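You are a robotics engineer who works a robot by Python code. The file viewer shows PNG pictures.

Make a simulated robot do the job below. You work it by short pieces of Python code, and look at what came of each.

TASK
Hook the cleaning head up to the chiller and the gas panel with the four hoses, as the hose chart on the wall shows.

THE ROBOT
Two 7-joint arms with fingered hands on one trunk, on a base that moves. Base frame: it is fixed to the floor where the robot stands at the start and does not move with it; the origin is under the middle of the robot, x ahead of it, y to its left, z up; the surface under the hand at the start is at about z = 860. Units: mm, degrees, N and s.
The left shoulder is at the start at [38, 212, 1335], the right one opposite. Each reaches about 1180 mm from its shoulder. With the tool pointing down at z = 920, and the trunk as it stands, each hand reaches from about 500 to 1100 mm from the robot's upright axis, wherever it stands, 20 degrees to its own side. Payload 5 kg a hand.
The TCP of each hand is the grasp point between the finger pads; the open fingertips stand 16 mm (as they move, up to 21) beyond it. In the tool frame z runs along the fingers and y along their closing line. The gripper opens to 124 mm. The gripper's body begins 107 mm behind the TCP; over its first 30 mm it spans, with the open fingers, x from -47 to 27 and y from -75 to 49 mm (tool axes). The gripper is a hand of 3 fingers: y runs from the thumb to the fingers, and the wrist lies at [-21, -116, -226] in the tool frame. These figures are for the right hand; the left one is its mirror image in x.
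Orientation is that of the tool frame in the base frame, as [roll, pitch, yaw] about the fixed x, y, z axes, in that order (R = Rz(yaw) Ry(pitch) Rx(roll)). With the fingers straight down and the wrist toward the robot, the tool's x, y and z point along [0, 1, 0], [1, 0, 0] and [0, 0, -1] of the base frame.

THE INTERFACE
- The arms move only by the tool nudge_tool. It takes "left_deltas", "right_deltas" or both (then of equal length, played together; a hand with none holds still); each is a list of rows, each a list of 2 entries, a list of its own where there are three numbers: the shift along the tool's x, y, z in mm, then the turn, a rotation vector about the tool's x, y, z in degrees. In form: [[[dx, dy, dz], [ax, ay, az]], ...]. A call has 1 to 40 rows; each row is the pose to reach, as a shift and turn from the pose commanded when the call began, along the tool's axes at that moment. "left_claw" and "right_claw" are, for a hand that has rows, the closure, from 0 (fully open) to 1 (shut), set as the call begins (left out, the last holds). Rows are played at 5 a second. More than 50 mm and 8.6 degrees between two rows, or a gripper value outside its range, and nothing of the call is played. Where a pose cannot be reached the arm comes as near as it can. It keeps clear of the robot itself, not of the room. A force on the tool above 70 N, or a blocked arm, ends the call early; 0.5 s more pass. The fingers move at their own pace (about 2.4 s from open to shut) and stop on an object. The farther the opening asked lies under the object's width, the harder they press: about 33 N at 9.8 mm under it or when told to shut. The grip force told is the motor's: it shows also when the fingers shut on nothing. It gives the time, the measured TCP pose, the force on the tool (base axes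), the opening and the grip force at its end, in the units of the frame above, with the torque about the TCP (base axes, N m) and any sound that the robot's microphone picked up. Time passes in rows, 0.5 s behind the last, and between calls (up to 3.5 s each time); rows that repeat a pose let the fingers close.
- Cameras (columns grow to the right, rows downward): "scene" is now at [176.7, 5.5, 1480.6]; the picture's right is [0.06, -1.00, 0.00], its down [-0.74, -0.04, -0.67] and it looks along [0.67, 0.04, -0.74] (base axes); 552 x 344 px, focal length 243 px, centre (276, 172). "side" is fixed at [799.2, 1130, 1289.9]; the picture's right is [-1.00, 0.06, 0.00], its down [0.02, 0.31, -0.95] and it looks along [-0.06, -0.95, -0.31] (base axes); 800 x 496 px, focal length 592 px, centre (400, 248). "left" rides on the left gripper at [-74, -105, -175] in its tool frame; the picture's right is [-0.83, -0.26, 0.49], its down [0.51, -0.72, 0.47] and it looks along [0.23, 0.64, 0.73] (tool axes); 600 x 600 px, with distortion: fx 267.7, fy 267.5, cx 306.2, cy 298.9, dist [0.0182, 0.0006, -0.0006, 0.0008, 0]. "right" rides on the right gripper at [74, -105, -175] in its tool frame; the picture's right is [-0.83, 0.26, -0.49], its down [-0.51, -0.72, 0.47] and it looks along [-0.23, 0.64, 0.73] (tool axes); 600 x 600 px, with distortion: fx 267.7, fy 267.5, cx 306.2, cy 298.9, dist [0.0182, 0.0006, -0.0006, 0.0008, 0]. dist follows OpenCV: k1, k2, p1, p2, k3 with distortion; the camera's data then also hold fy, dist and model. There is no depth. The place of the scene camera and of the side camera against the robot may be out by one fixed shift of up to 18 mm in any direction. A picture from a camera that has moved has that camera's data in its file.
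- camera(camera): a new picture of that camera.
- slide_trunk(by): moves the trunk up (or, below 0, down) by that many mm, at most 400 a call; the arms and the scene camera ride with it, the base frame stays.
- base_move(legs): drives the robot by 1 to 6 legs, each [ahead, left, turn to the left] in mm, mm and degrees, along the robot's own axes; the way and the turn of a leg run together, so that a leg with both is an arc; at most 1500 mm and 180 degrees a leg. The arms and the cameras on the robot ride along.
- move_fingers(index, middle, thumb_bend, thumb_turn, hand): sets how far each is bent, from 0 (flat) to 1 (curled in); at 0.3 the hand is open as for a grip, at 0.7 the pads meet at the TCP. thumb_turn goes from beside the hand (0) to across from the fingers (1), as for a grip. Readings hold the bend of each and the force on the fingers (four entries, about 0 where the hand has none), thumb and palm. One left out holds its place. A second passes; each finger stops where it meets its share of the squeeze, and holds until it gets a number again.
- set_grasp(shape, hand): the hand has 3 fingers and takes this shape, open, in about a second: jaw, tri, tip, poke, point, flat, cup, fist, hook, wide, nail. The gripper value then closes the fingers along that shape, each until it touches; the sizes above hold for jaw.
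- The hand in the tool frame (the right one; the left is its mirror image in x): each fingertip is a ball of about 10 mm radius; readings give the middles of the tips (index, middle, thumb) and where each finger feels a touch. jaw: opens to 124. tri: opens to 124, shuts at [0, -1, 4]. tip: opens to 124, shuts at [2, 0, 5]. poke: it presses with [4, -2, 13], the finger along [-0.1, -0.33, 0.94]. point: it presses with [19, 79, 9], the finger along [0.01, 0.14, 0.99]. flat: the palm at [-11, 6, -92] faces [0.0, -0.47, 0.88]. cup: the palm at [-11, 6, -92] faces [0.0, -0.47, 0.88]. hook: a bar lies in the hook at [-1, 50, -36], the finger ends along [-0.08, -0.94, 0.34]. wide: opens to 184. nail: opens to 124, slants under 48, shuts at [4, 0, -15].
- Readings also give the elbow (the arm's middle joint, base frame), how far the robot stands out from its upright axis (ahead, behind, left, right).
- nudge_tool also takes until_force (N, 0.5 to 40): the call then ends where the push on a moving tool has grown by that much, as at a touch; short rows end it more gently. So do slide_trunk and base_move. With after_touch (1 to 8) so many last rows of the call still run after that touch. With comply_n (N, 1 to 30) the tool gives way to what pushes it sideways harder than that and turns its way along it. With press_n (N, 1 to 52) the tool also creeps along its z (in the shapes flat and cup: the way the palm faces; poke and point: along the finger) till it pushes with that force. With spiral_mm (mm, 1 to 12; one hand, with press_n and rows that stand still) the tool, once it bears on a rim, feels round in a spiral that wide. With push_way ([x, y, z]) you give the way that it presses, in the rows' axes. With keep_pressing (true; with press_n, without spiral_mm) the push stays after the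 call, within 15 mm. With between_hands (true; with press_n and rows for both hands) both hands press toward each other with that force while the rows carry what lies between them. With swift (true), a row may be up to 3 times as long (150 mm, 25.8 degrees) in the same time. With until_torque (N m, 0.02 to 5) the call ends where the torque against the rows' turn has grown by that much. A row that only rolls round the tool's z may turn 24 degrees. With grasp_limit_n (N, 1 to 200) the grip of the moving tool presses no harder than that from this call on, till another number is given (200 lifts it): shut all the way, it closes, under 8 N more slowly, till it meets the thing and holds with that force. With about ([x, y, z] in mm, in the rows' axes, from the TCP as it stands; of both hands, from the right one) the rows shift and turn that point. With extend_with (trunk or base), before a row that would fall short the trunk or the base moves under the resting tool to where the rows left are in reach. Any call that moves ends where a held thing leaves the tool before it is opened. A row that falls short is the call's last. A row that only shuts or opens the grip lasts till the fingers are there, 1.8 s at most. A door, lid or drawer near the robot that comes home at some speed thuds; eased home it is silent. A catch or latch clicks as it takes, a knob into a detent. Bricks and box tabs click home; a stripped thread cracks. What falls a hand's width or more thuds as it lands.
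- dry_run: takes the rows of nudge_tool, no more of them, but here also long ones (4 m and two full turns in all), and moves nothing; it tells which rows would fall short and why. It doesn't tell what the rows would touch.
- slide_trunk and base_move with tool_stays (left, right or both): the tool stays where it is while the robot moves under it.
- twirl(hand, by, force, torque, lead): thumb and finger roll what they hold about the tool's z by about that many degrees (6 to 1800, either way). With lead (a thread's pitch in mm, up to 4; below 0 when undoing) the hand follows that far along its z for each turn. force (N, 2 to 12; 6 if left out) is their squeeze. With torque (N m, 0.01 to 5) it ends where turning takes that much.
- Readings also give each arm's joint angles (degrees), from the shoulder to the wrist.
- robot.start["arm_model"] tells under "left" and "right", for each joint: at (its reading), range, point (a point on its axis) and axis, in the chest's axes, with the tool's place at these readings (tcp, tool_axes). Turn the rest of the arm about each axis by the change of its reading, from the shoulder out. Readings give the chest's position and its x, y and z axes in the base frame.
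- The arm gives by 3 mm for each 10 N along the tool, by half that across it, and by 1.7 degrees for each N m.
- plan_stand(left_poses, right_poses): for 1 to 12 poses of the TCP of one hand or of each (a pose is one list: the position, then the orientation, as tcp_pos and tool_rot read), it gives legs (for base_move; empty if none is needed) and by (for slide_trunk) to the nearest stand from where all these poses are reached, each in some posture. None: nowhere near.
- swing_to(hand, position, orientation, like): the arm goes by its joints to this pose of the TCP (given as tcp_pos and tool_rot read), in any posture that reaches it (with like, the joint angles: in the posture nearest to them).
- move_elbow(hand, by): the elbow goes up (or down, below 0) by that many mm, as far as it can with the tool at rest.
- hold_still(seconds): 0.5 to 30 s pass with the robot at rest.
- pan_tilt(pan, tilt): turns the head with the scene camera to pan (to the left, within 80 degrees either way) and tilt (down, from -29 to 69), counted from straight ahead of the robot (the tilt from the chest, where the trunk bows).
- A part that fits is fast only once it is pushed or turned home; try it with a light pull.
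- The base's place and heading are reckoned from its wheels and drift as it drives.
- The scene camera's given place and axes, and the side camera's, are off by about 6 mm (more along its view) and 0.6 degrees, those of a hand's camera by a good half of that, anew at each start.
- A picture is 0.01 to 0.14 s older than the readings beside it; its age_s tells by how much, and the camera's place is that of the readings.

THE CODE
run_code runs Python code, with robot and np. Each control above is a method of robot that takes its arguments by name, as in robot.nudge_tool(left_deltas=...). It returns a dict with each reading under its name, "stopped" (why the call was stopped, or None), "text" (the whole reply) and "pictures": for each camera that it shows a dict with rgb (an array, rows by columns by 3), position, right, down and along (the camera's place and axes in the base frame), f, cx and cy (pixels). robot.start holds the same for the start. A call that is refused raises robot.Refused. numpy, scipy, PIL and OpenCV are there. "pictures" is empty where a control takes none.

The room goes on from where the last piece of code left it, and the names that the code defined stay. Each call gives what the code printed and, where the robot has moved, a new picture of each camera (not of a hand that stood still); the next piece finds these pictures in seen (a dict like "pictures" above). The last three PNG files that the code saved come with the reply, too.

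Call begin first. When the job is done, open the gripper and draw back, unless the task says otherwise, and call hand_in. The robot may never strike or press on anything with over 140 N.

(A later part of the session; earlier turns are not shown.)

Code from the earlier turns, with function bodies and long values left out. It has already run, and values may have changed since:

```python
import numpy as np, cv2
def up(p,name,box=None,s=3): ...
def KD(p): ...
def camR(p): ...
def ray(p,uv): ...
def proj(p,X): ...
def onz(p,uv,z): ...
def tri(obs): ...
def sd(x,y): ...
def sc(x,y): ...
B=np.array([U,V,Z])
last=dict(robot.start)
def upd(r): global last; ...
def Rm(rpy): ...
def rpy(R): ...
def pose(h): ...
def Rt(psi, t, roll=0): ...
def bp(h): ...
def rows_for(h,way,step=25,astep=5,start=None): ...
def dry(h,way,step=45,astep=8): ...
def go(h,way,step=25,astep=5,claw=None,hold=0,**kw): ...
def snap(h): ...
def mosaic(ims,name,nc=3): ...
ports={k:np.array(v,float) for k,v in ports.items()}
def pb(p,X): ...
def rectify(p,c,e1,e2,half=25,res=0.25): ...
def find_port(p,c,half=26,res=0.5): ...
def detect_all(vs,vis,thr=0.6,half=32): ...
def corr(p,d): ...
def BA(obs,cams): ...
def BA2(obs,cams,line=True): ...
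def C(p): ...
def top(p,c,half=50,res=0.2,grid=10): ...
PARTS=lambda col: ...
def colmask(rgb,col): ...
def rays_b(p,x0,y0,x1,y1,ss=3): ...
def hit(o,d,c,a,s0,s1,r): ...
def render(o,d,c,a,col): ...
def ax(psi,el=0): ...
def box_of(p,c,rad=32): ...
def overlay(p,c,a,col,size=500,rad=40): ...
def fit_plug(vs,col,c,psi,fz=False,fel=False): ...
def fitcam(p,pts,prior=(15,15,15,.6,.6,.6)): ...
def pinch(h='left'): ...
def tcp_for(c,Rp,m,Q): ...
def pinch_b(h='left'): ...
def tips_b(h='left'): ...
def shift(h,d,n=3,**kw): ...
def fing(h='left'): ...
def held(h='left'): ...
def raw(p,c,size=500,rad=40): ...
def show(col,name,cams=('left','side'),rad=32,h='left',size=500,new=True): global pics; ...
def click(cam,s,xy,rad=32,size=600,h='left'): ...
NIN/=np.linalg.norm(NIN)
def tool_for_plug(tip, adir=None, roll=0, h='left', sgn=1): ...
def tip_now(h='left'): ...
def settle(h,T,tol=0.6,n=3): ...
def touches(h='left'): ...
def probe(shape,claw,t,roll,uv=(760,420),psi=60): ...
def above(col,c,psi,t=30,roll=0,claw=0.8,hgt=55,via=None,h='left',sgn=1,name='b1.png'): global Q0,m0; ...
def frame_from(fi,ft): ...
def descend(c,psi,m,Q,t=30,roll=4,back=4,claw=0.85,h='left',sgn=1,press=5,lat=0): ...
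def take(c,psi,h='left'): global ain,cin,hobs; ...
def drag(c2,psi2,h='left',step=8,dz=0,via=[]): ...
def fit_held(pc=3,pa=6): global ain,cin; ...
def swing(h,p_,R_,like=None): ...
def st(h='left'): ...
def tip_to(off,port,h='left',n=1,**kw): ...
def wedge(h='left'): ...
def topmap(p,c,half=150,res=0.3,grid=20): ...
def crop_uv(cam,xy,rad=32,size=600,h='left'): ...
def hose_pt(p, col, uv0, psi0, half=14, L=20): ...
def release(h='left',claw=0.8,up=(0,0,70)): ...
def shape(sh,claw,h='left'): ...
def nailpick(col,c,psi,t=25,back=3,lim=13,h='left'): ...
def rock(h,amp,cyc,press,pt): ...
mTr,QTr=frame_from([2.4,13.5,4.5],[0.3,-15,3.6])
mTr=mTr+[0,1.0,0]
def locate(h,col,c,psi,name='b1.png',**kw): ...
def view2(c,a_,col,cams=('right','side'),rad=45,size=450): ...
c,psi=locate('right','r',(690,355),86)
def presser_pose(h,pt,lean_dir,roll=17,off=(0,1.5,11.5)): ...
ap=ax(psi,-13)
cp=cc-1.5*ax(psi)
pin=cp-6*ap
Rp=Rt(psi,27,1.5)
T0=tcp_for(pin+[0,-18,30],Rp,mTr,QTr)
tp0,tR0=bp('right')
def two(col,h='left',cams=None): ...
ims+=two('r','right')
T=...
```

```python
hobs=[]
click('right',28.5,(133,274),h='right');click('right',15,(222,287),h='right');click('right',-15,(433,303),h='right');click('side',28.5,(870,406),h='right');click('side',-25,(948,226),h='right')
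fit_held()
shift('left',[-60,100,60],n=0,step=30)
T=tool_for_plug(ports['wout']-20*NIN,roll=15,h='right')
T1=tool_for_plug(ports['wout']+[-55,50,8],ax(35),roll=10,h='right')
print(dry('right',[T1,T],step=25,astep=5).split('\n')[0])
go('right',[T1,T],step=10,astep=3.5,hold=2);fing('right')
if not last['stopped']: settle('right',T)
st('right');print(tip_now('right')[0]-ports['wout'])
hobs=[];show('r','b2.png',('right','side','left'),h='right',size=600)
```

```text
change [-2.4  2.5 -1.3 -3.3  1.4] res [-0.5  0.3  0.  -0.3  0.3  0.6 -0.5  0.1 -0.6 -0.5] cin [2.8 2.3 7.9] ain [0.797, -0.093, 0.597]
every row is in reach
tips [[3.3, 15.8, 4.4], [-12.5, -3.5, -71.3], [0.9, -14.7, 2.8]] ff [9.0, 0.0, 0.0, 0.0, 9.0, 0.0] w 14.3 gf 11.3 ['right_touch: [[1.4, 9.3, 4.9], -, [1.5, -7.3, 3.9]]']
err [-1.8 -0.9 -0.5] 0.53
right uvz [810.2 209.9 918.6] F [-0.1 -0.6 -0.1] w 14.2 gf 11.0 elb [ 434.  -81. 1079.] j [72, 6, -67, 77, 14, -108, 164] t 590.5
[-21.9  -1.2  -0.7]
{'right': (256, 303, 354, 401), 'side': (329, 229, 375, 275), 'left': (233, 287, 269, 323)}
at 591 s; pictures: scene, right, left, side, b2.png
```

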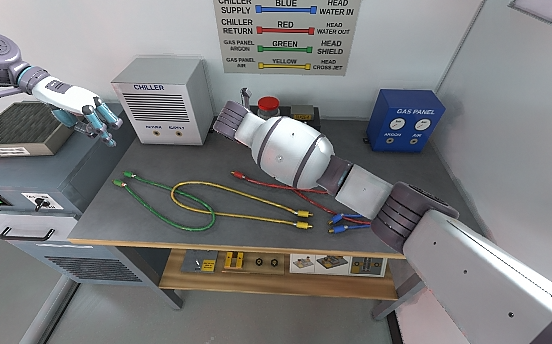

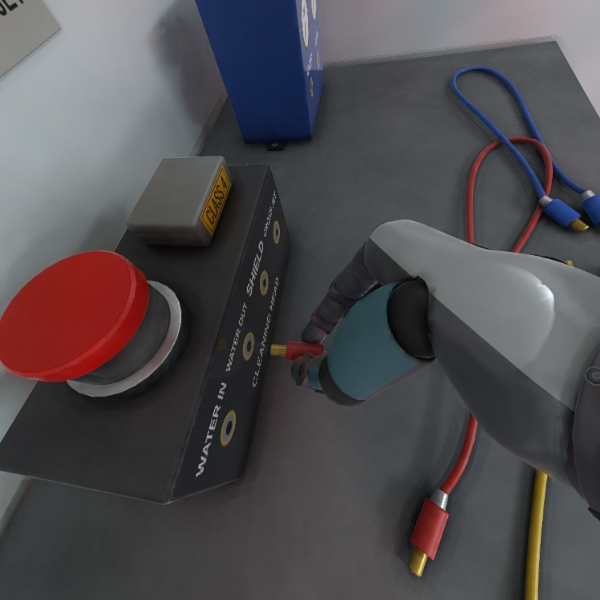

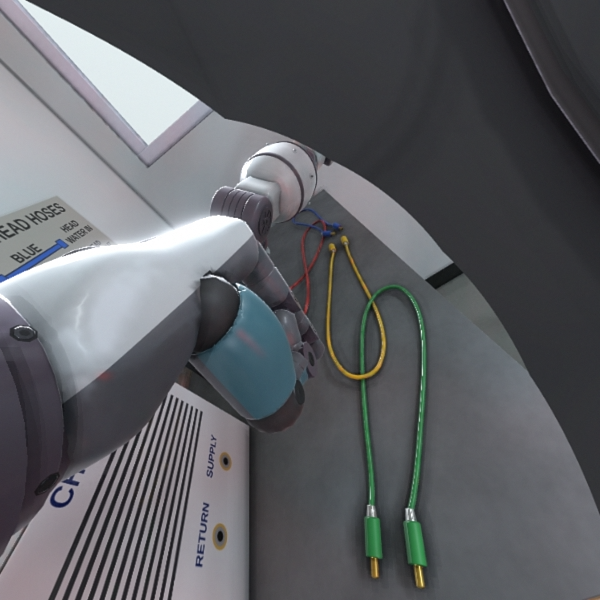

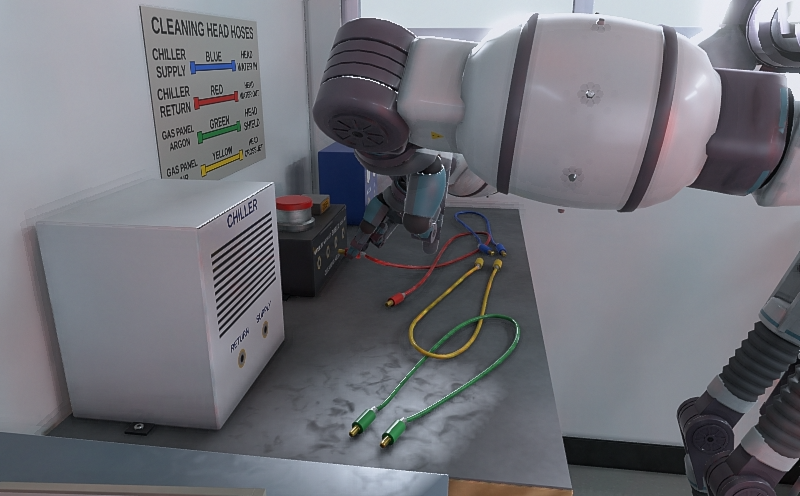

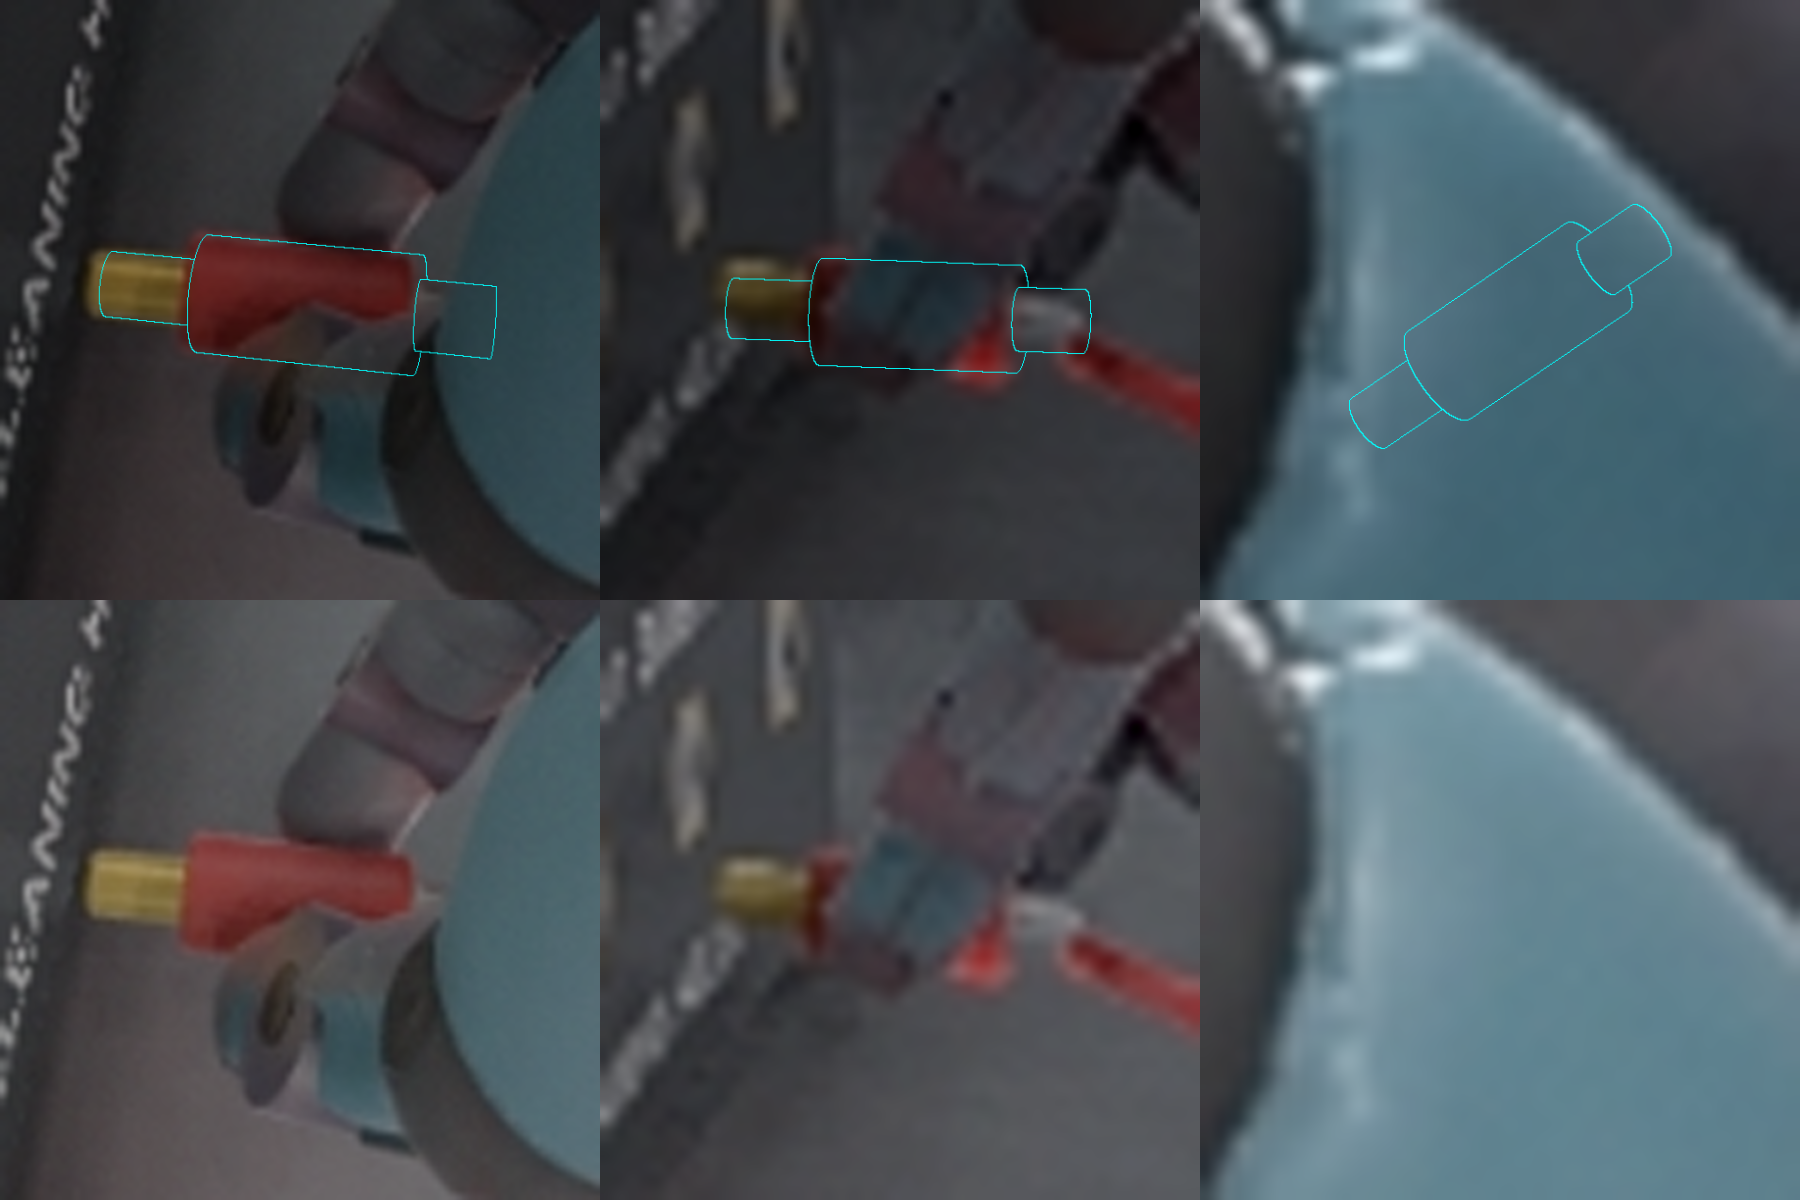

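```python
R_='right'
click('right',28.5,(93,283),h=R_);click('right',15,(188,291),h=R_);click('right',-15,(409,307),h=R_);click('side',28.5,(720,286),h=R_);click('side',-25,(1078,336),h=R_)
fit_held();print(tip_now(R_)[0]-ports['wout'],held(R_)[1].round(3).tolist())
upd(robot.move_elbow(hand='right',by=70));st(R_)
T=tool_for_plug(ports['wout']-7*NIN,roll=22,h=R_)
print(dry(R_,[T,(T[0]+[25,0,0],T[1])],step=10,astep=5).split('\n')[0])
go(R_,[T],step=6,astep=2.5,hold=2);settle(R_,T);st(R_);fing(R_)
def port_check(cam,port):
    uv,c_,s=find_port(C(pics[cam]),ports[port],20);print(cam,'port seen off by',c_-ports[port],round(float(s),2))
hobs=[];show('r','b2.png',('right','side'),h=R_,size=600);port_check('right','wout');port_check('right','win');port_check('right','shield')
```

```text
change [ 1.4  0.2  0.6 -5.8  5. ] res [-0.1  0.   0.3 -0.1 -0.1  0.1  0.1  0.1 -0.2 -0.1] cin [4.2 2.5 8.5] ain [0.844, -0.178, 0.506]
[-20.7   0.1   3. ] [0.992, 0.059, 0.113]
right uvz [810.3 209.9 920.7] F [-0.5 -0.8 -0.4] w 13.1 gf 11.0 elb [ 459.  -97. 1122.] j [79, 8, -78, 77, 26, -105, 172] t 592.1
every row is in reach
err [ 0.4 -0.1  0.2] 0.14
right uvz [824.8 210.7 920.2] F [-0.2 -1.7 -0.4] w 12.4 gf 10.7 elb [ 460.  -98. 1124.] j [79, 8, -72, 73, 34, -103, 170] t 595.2
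tips [[3.3, 15.8, 4.4], [-12.2, -1.9, -71.3], [-0.8, -14.4, 3.4]] ff [8.7, 0.0, 0.1, 0.1, 8.1, 0.1] w 12.4 gf 10.7 ['right_touch: [[0.8, 9.1, 5.1], -, [0.2, -6.8, 6.4]]']
{'right': (255, 301, 355, 401), 'side': (322, 229, 368, 275)}
right port seen off by [0.  0.4 3.4] 0.71
right port seen off by [ 0.  -0.7  3.8] 0.77
right port seen off by [0.  1.3 3.5] 0.69
at 595 s; pictures: scene, right, side, b2.png
```

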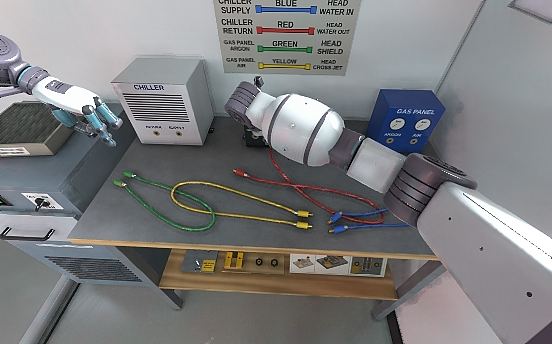

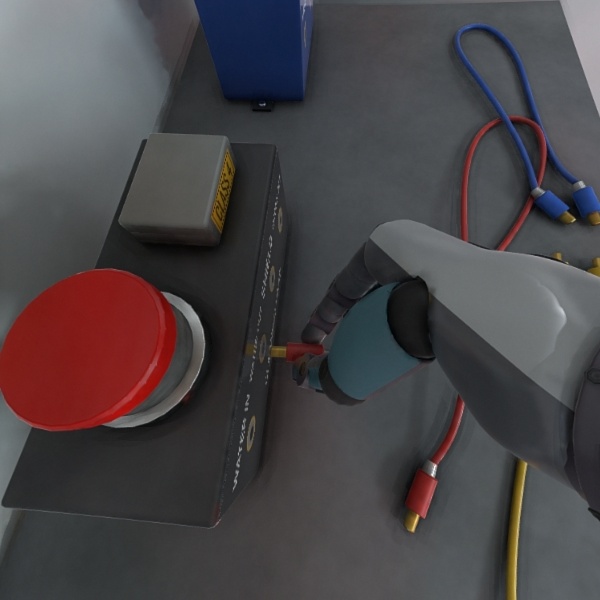

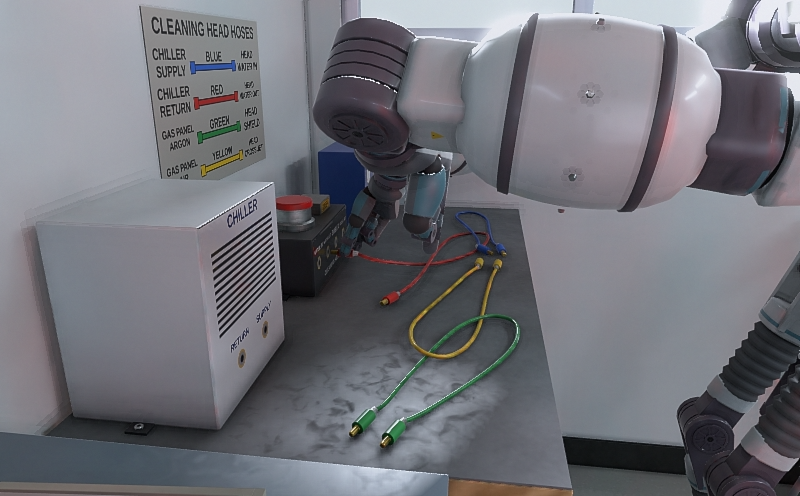

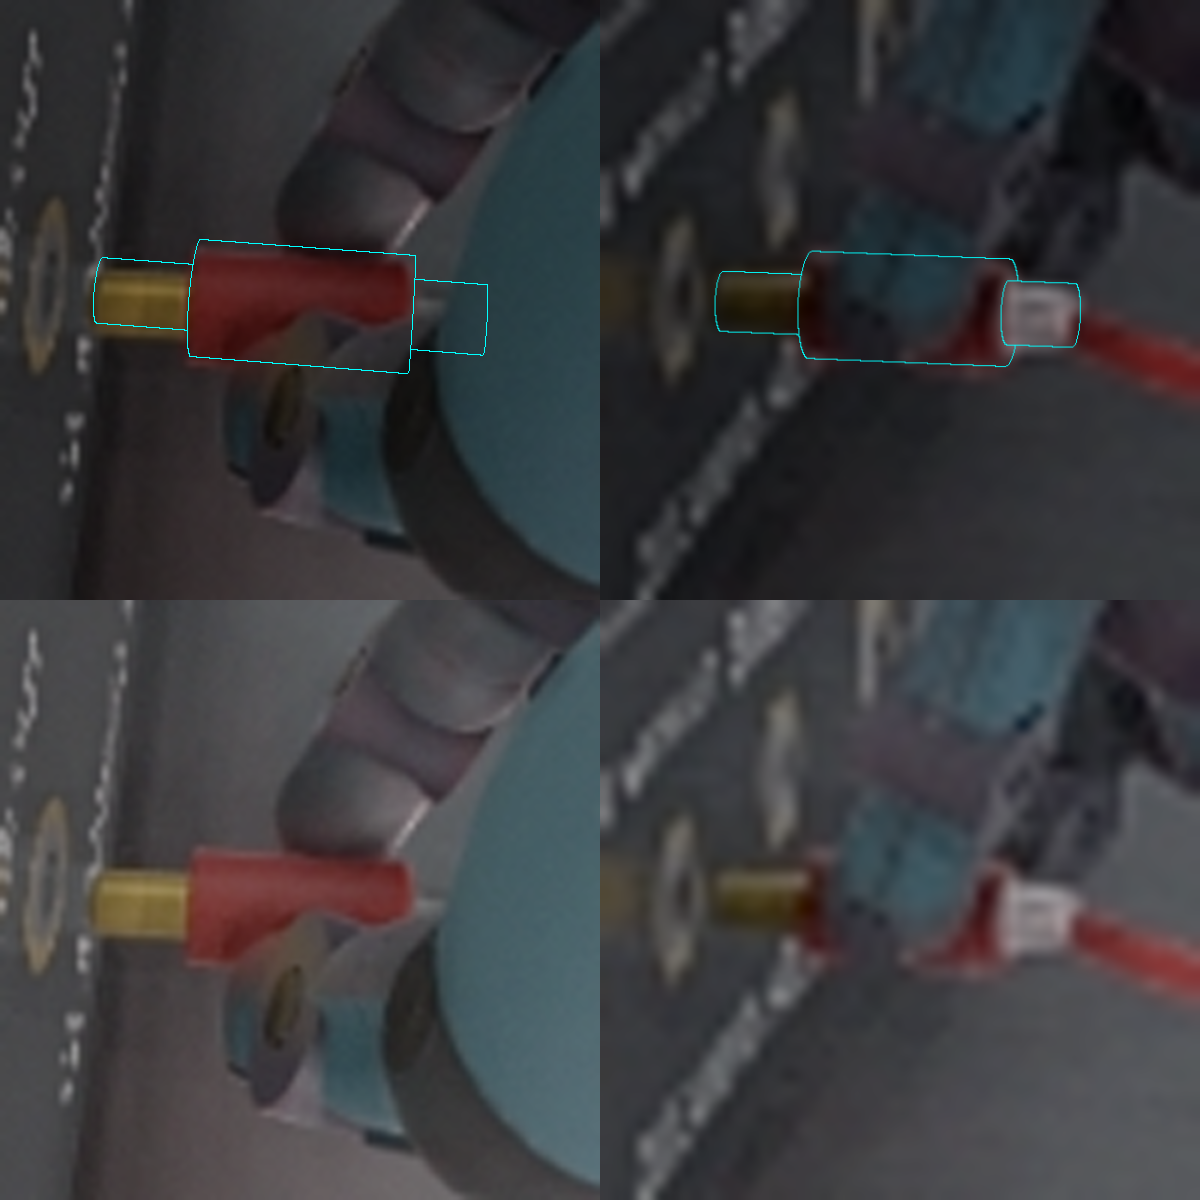

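```python
print(st('right'))
```

```text
right uvz [824.8 210.7 920.2] F [-0.2 -1.7 -0.4] w 12.4 gf 10.7 elb [ 460.  -98. 1124.] j [79, 8, -72, 73, 34, -103, 170] t 595.2
None
at 595 s; pictures: none, as the robot has not moved
```

```python
show('r','b1.png',cams=('right','side'),rad=32,h='right',size=600)
print(ports, NIN)
```

```text
{'right': (255, 301, 355, 401), 'side': (322, 229, 368, 275)}
{'ret': array([864.2, 639.2, 913.9]), 'sup': array([864.9, 555.3, 913.8]), 'win': array([866.8, 273.4, 913.9]), 'wout': array([867.3, 209.4, 913.8]), 'shield': array([867.7, 145.5, 913.8]), 'cross': array([868.2,  81.6, 913.8]), 'argon': array([ 870.3, -210.4,  913.7]), 'air': array([ 870.7, -294.3,  913.9])} [1. 0. 0.]
at 595 s; pictures: b1.png
```

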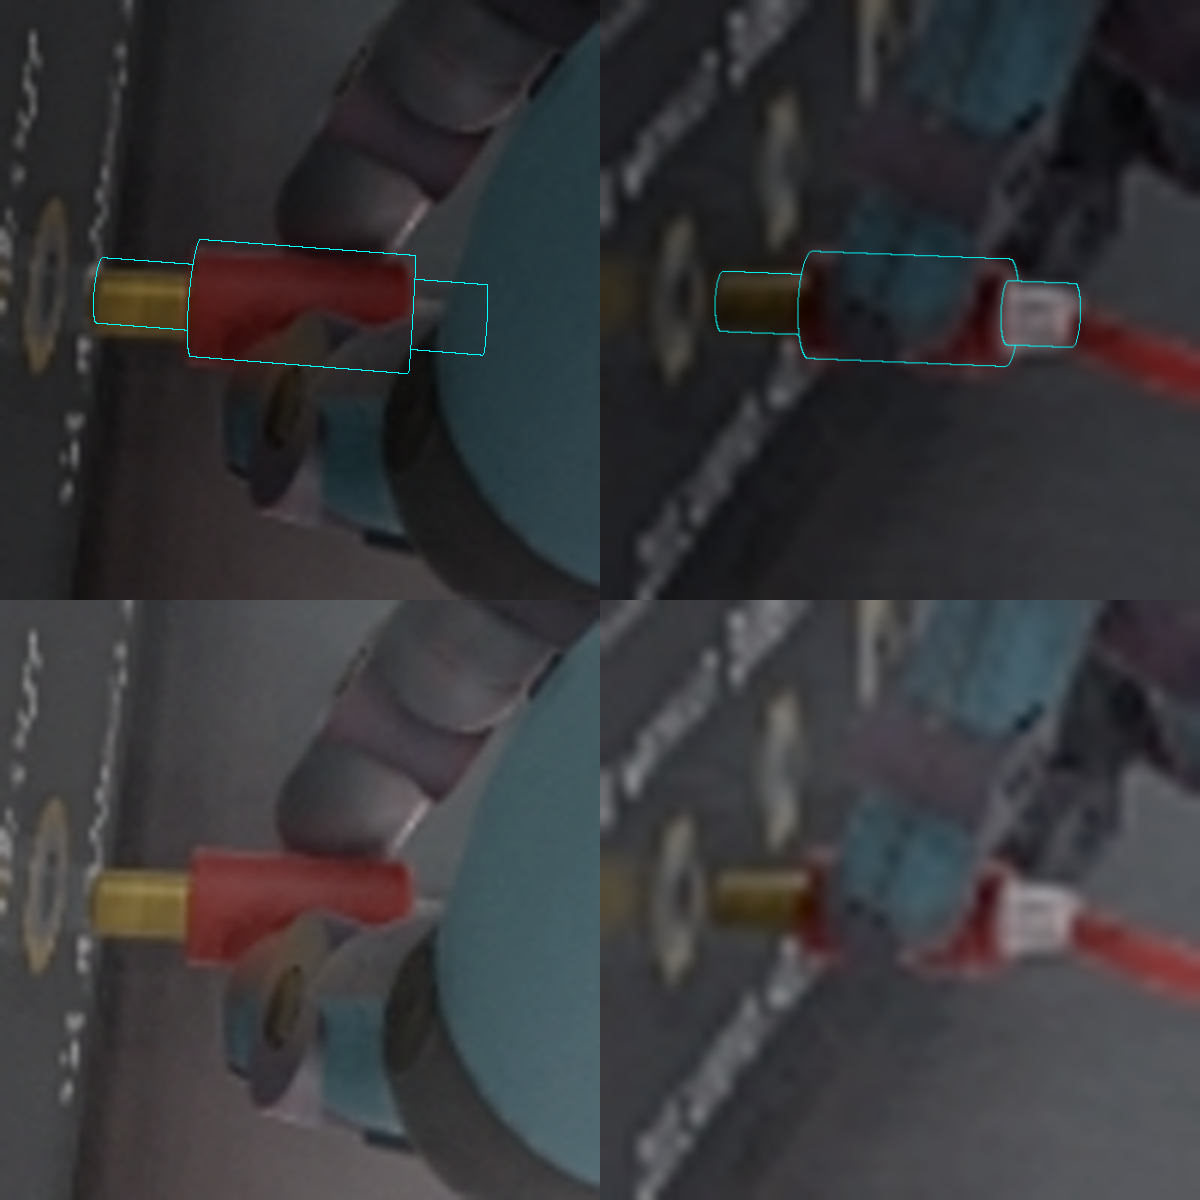

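```python
def mark(cam,s,dxy,rad=32,size=600,h='left'):
    # observation = model projection of axis point s + offset (crop px)
    cc,aa=held(h);p=C(pics[cam]);bx=box_of(p,cc,rad)
    uv=pb(p,cc+s*aa)[0]+np.array([dxy[0]*(bx[2]-bx[0])/size,dxy[1]*(bx[3]-bx[1])/size])
    hobs.append((p,bp(h),s,uv))
hobs=[]
R_='right'
mark('right',28.5,(-1,12),h=R_);mark('right',15,(-3,9),h=R_);mark('right',-15,(-2,5),h=R_)
mark('side',28.5,(-2,0),h=R_);mark('side',-25,(-5,1),h=R_)
fit_held()
show('r','b1.png',cams=('right','side'),rad=32,h='right',size=600,new=False)
for k in ('right','side'): port_check(k,'wout')
print(tip_now(R_)[0]-ports['wout'],tip_now(R_)[1])
```

```text
change [-30.5 193.4 187.9 -42.7 -26.8] res [ 14.7  19.4   4.4   8.9 -19.9 -15.3   7.3  -3.8  -4.6 -15.9] cin [-26.4 195.9 196.4] ain [0.975, 0.212, -0.067]
{'right': (272, 279, 320, 327), 'side': (325, 314, 365, 354)}
right port seen off by [0.  0.4 3.4] 0.69
side port seen off by [0.  0.8 0.6] 0.53
[  21.8 -136.7 -229. ] [ 0.8 -0.5  0.4]
at 595 s; pictures: b1.png
```

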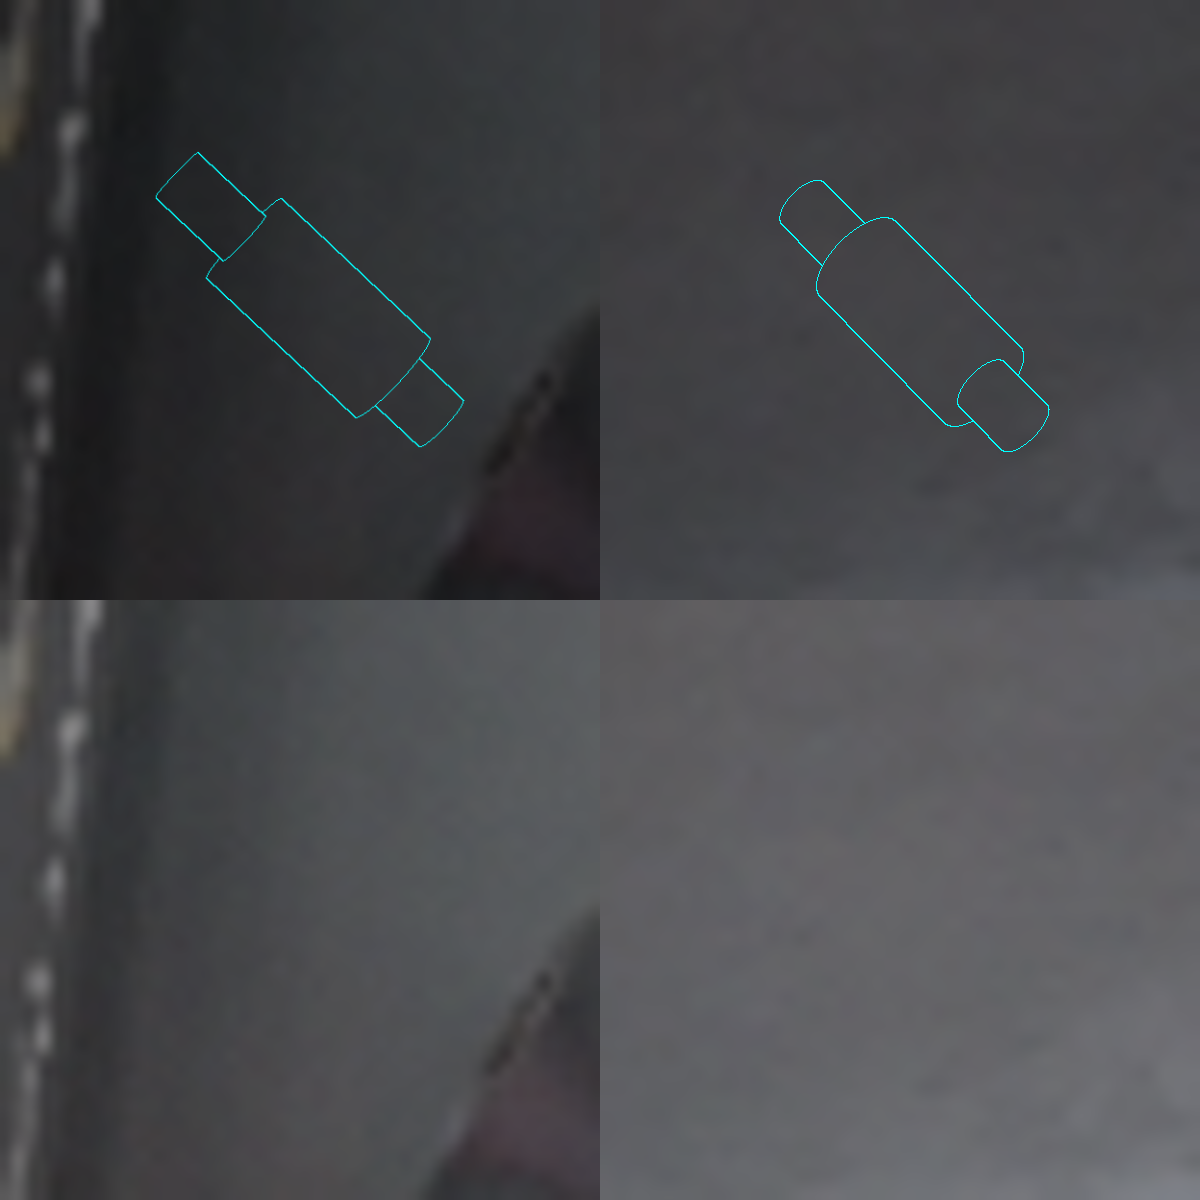

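```python
cin=np.array([4.15,2.5,8.5]);ain=np.array([0.844,-0.178,0.506]);ain/=np.linalg.norm(ain)
def mark(cam,s,dxy,rad=32,size=600,h='left'):
    cc,aa=held(h);p=C(pics[cam]);bx=box_of(p,cc,rad)
    uv=np.ravel(pb(p,cc+s*aa))+np.array([dxy[0]*(bx[2]-bx[0])/size,dxy[1]*(bx[3]-bx[1])/size])
    hobs.append((p,bp(h),s,uv))
hobs=[]
mark('right',28.5,(-1,12),h=R_);mark('right',15,(-3,9),h=R_);mark('right',-15,(-2,5),h=R_)
mark('side',28.5,(-2,0),h=R_);mark('side',-25,(-5,1),h=R_)
fit_held()
show('r','b1.png',cams=('right','side'),rad=32,h='right',size=600,new=False)
print(tip_now(R_)[0]-ports['wout'],tip_now(R_)[1])
```

```text
change [-0.2 -1.   0.2  0.2  1.2] res [-0.3 -0.1  0.1  0.1  0.1  0.  -0.1  0.1  0.3 -0. ] cin [4.  1.5 8.7] ain [0.839, -0.199, 0.507]
{'right': (254, 302, 354, 402), 'side': (322, 229, 368, 275)}
[-6.5  1.5  0.4] [1. 0. 0.]
at 595 s; pictures: b1.png
```

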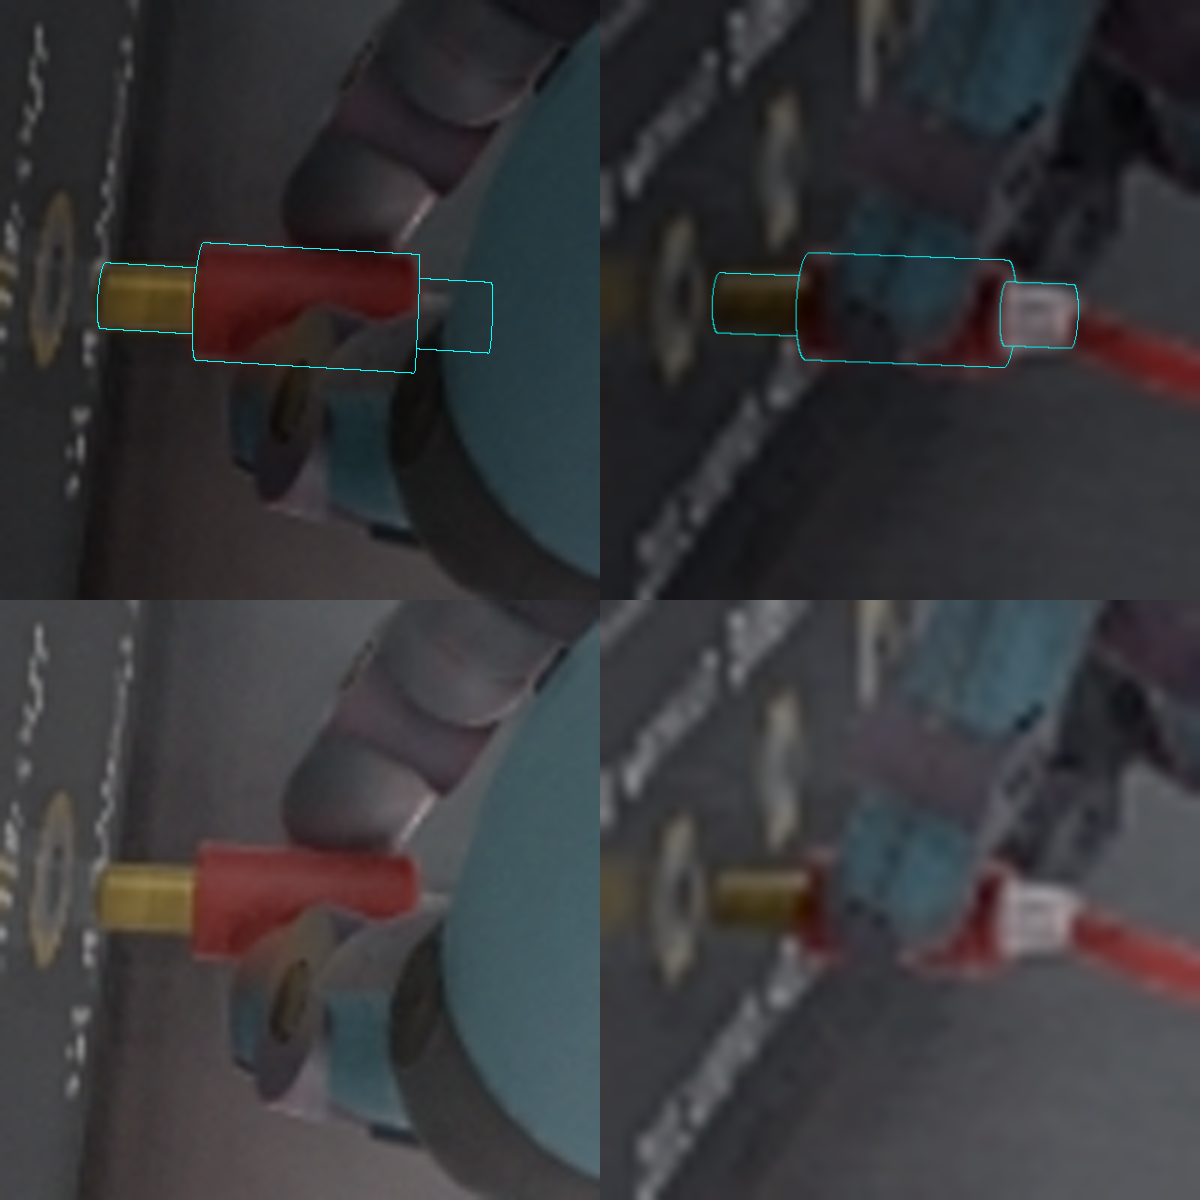

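```python
tip_to([-3,0.4,0.3],'wout',h=R_,n=2)
tip_to([-3,0.4,0.3],'wout',h=R_,n=2)
r=tip_to([5,0.4,0.3],'wout',h=R_,n=1,step=1.5,until_force=3)
st(R_);fing(R_)
show('r','b1.png',cams=('right','side'),rad=32,h='right',size=600)
```

```text
tip [-0.7 -0.3  1. ] F [-0.8 -0.6 -1.1] [8.8, 0.1, 0.1, 0.0, 8.1, 0.1] 596.0
tip [-3.1  2.1  0.4] F [-0.2 -0.2 -1.3] [9.4, 0.1, 0.0, 0.0, 8.2, 0.1] 596.8
tip [ 3.4 -1.7  0.2] F [ 0.1  1.  -0.9] [10.8, 0.1, 0.0, 0.1, 11.0, 0.0] 598.7
right uvz [834.6 207.4 919.8] F [ 0.1  1.  -0.9] w 13.8 gf 15.9 elb [ 460.  -94. 1129.] j [80, 8, -72, 71, 33, -102, 169] t 598.7
tips [[3.3, 15.8, 4.4], [-12.2, -1.9, -71.3], [1.2, -14.4, 3.0]] ff [10.8, 0.1, 0.0, 0.1, 11.0, 0.0] w 13.8 gf 15.9 ['right_touch: [[0.4, 8.7, 5.0], -, [0.8, -7.3, 5.4]]']
{'right': (252, 301, 352, 401), 'side': (317, 228, 363, 274)}
at 599 s; pictures: scene, right, side, b1.png
```

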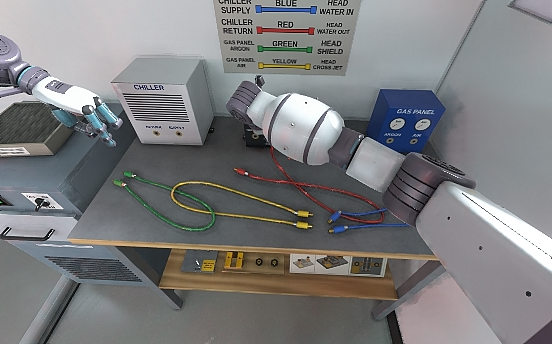

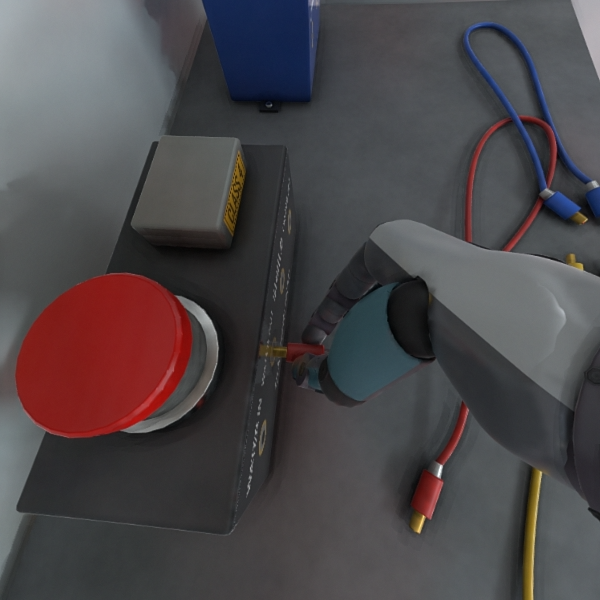

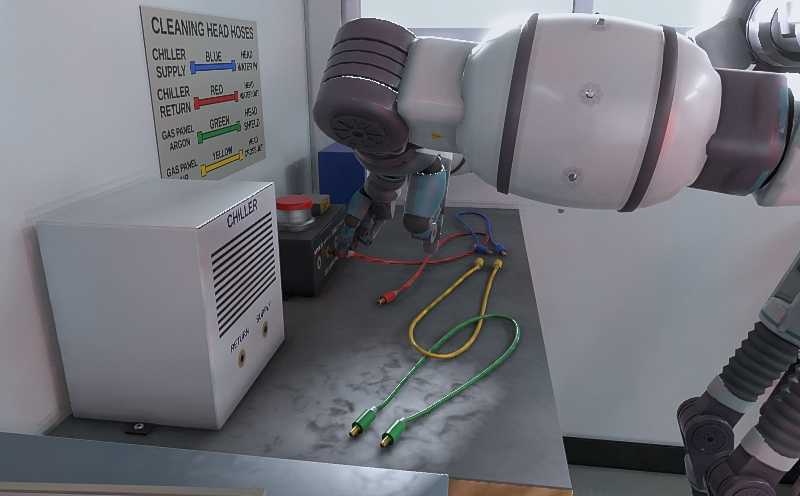

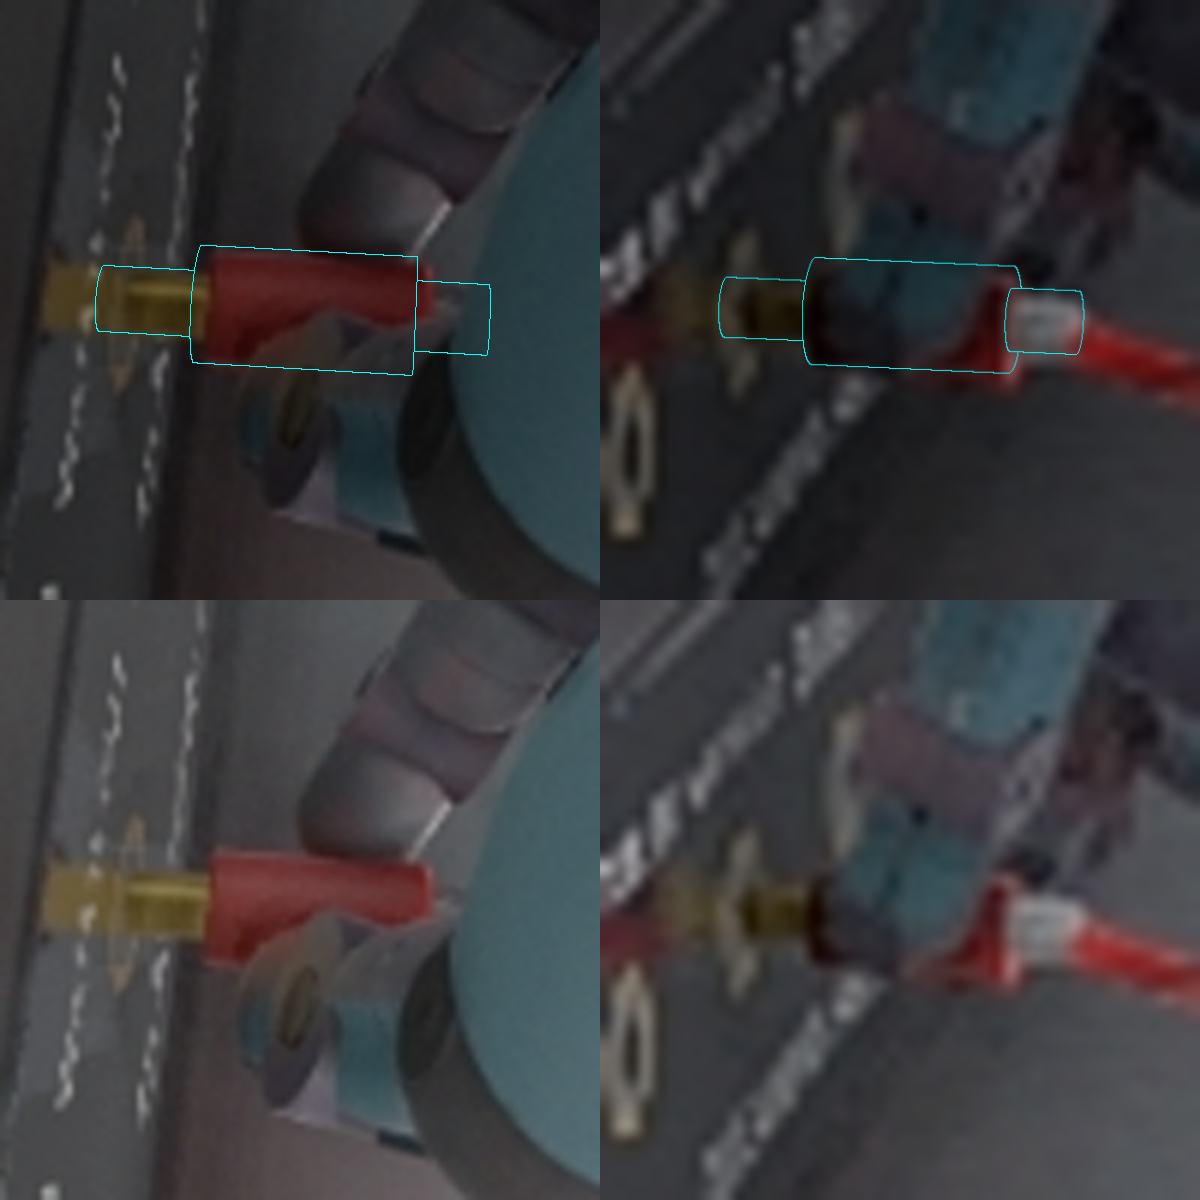

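```python
def F(h): return B@np.array(last[h+'_contact_force'])
def snd():
    return [l for l in last['text'].split('\n') if 'sound' in l.lower() or 'click' in l.lower() or 'heard' in l.lower()]
r=shift(R_,[4,0.8,0],n=2,step=1,until_force=4)
print('tip',tip_now(R_)[0]-ports['wout'],F(R_),snd());fing(R_)
print(last['text'])
show('r','b1.png',cams=('right','side'),rad=32,h='right',size=600)
```

```text
STOPPED stopped in row 6 (right hand): the force on the tool changed by as much as was asked; the commanded pose now lies on the row's line, as far along as the tool got
tip [ 4.9 -1.5  0.3] [ 0.1  0.6 -0.7] []
tips [[3.0, 14.7, 4.7], [-12.6, -2.4, -71.2], [0.7, -13.9, 2.9]] ff [22.5, 0.0, 0.0, 0.0, 22.8, 0.0] w 12.9 gf 24.7 ['right_touch: [[0.6, 9.3, 5.1], -, [1.2, -6.0, 5.2]]']
clock: 602.2
left_tcp_pos: [742.6, 478.2, 1071.0]
left_tool_rot: [164.8, -0.2, -14.4]
left_contact_force: [0.5, -0.2, -0.4]
left_wrist_torque: [0.03, 0.02, -0.01]
left_width: 0.0
left_gripper_force: 0.0
left_shape: poke
left_bend: [0.7, 0.93, 1.0, 1.0]
left_finger forces: [0.0, 0.0, 0.1, 0.0, 0.0, 0.1]
left_fingertips: [[-4.5, 0.8, 4.0], [12.5, -4.7, -56.7], [-7.7, -4.9, -50.1]]
left_joint angles: [69.2, 65.7, -45.6, 77.1, 125.9, -92.2, -84.3]
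left_elbow: [370.5, 729.1, 1221.6]
right_tcp_pos: [860.6, 41.4, 919.8]
right_tool_rot: [-155.8, -25.1, -32.6]
right_contact_force: [0.2, 0.6, -0.7]
right_wrist_torque: [-0.02, -0.03, 0.06]
right_width: 12.9
right_gripper_force: 24.7
right_shape: tip
right_bend: [0.66, 1.0, 0.67, 1.0]
right_finger forces: [22.5, 0.0, 0.0, 0.0, 22.8, 0.0]
right_fingertips: [[3.0, 14.7, 4.7], [-12.6, -2.4, -71.2], [0.7, -13.9, 2.9]]
right_touch: [[0.6, 9.3, 5.1], -, [1.2, -6.0, 5.2]]
right_joint angles: [79.6, 7.3, -71.7, 70.8, 33.0, -101.5, 168.5]
right_elbow: [435.1, -179.0, 1127.5]
right joints allow a turn about the tool's z of: [50.0, -360.0]
trunk travel left (down, up): [-519.0, 44.0]
robot x, y, heading: [19.0, 149.4, -11.6]
stands out: [864.0, 260.0, 757.0, 329.0]
chest position: [40.8, 144.6, 1340.2]
chest axes: [[0.9407, -0.189, -0.2818], [0.197, 0.9804, 0.0], [0.2762, -0.0555, 0.9595]]
head pan, tilt: [3.3, 47.6]
stops so far: 1
stopped in row 6 (right hand): the force on the tool changed by as much as was asked; the commanded pose now lies on the row's line, as far along as the tool got
{'right': (253, 301, 353, 401), 'side': (316, 228, 362, 274)}
at 603 s; pictures: scene, side, b1.png
```

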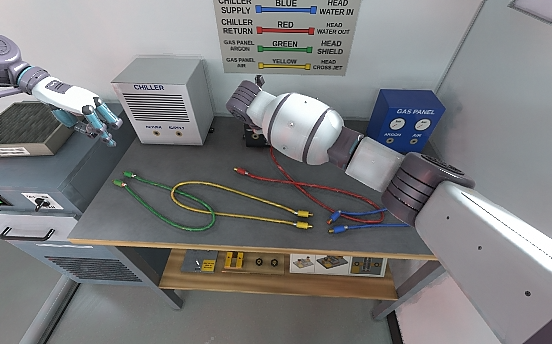

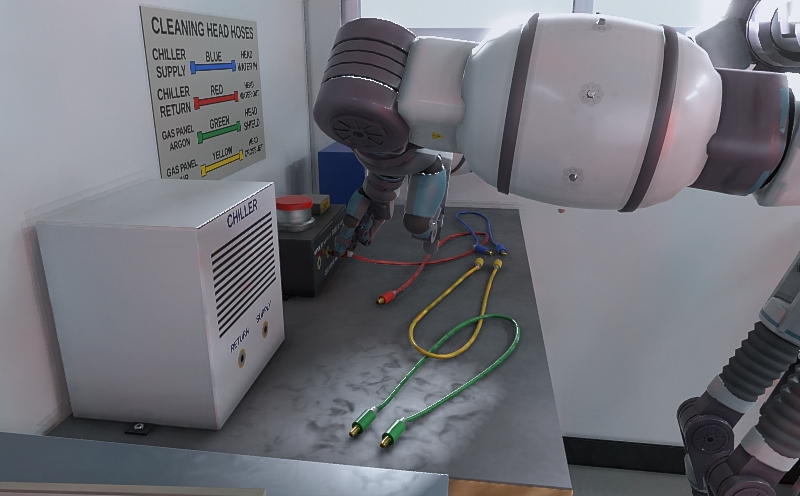

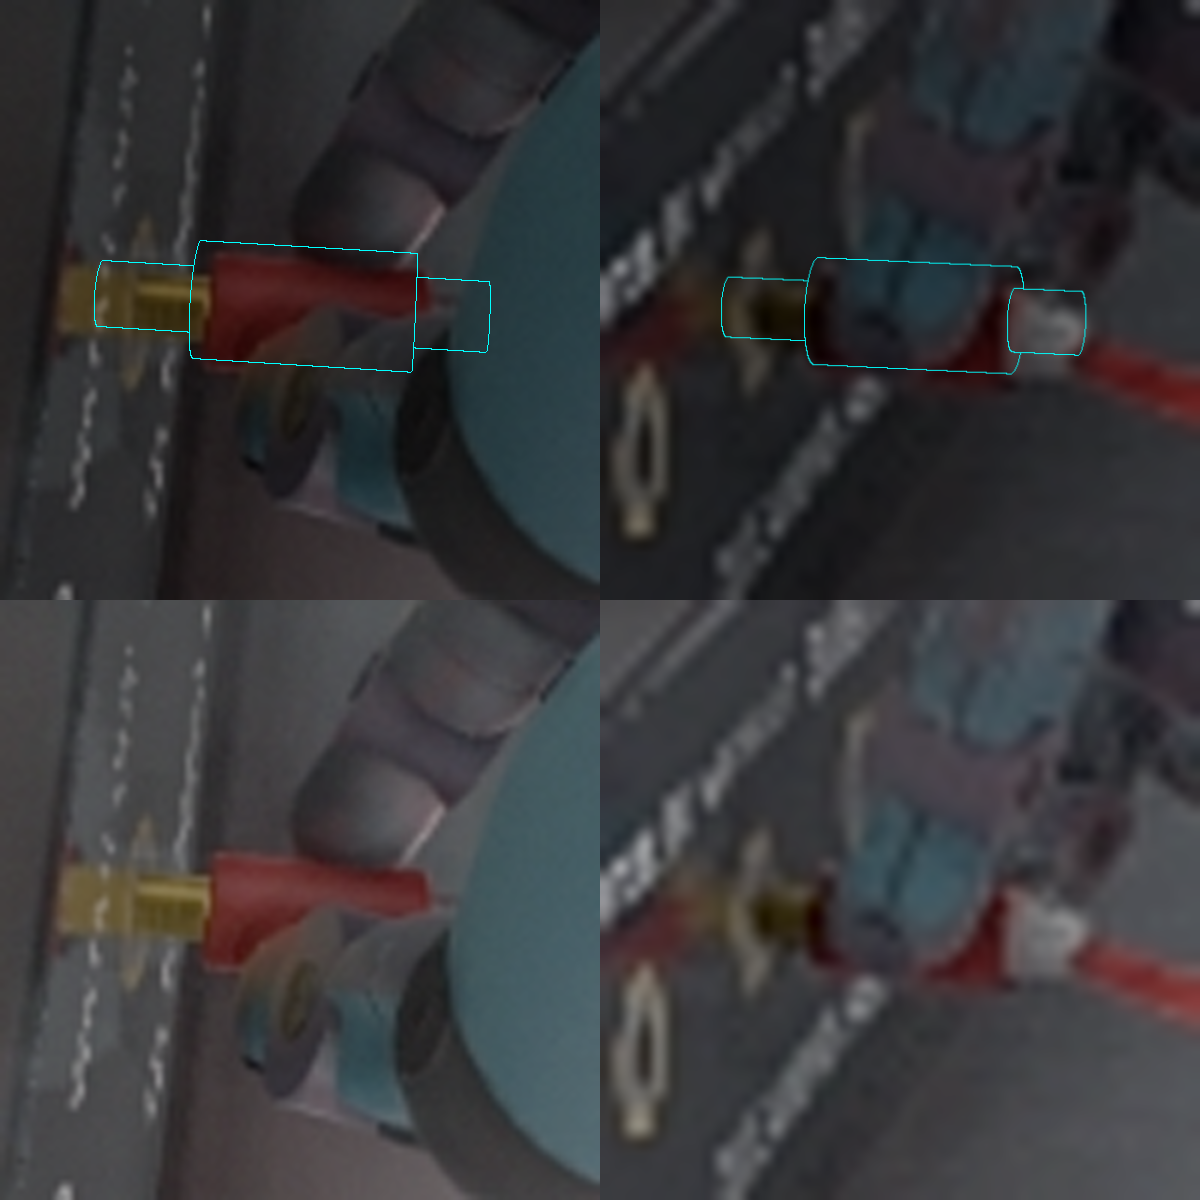

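```python
r=shift(R_,[0,0.8,0.6],n=8,press_n=8,way=[1,0,0])
print('tip',tip_now(R_)[0]-ports['wout'],F(R_),snd(),last['right_wrist_torque']);fing(R_)
print([l for l in last['text'].split('\n') if not l.startswith(('left_','right_'))])
show('r','b1.png',cams=('right','side'),rad=32,h='right',size=600)
```

```text
tip [ 8.  -0.9  1. ] [-4.2 -1.3  1.1] [] [-0.02, -0.02, 0.07]
tips [[3.6, 15.3, 5.1], [-12.6, -2.4, -71.2], [0.6, -13.2, 1.8]] ff [21.6, 0.1, 0.0, 0.1, 20.4, 0.1] w 12.7 gf 25.0 ['right_touch: [[0.4, 8.8, 4.3], -, [-0.2, -5.1, 4.6]]']
['clock: 604.9', "right joints allow a turn about the tool's z of: [50.0, -360.0]", 'trunk travel left (down, up): [-519.0, 44.0]', 'robot x, y, heading: [18.9, 149.4, -11.6]', 'stands out: [867.0, 260.0, 757.0, 326.0]', 'chest position: [38.7, 143.2, 1340.3]', 'chest axes: [[0.9407, -0.1892, -0.2816], [0.1972, 0.9804, 0.0001], [0.276, -0.0556, 0.9595]]', 'head pan, tilt: [3.3, 47.6]', 'stops so far: 1']
{'right': (254, 302, 354, 402), 'side': (315, 228, 361, 274)}
at 605 s; pictures: scene, right, side, b1.png
```

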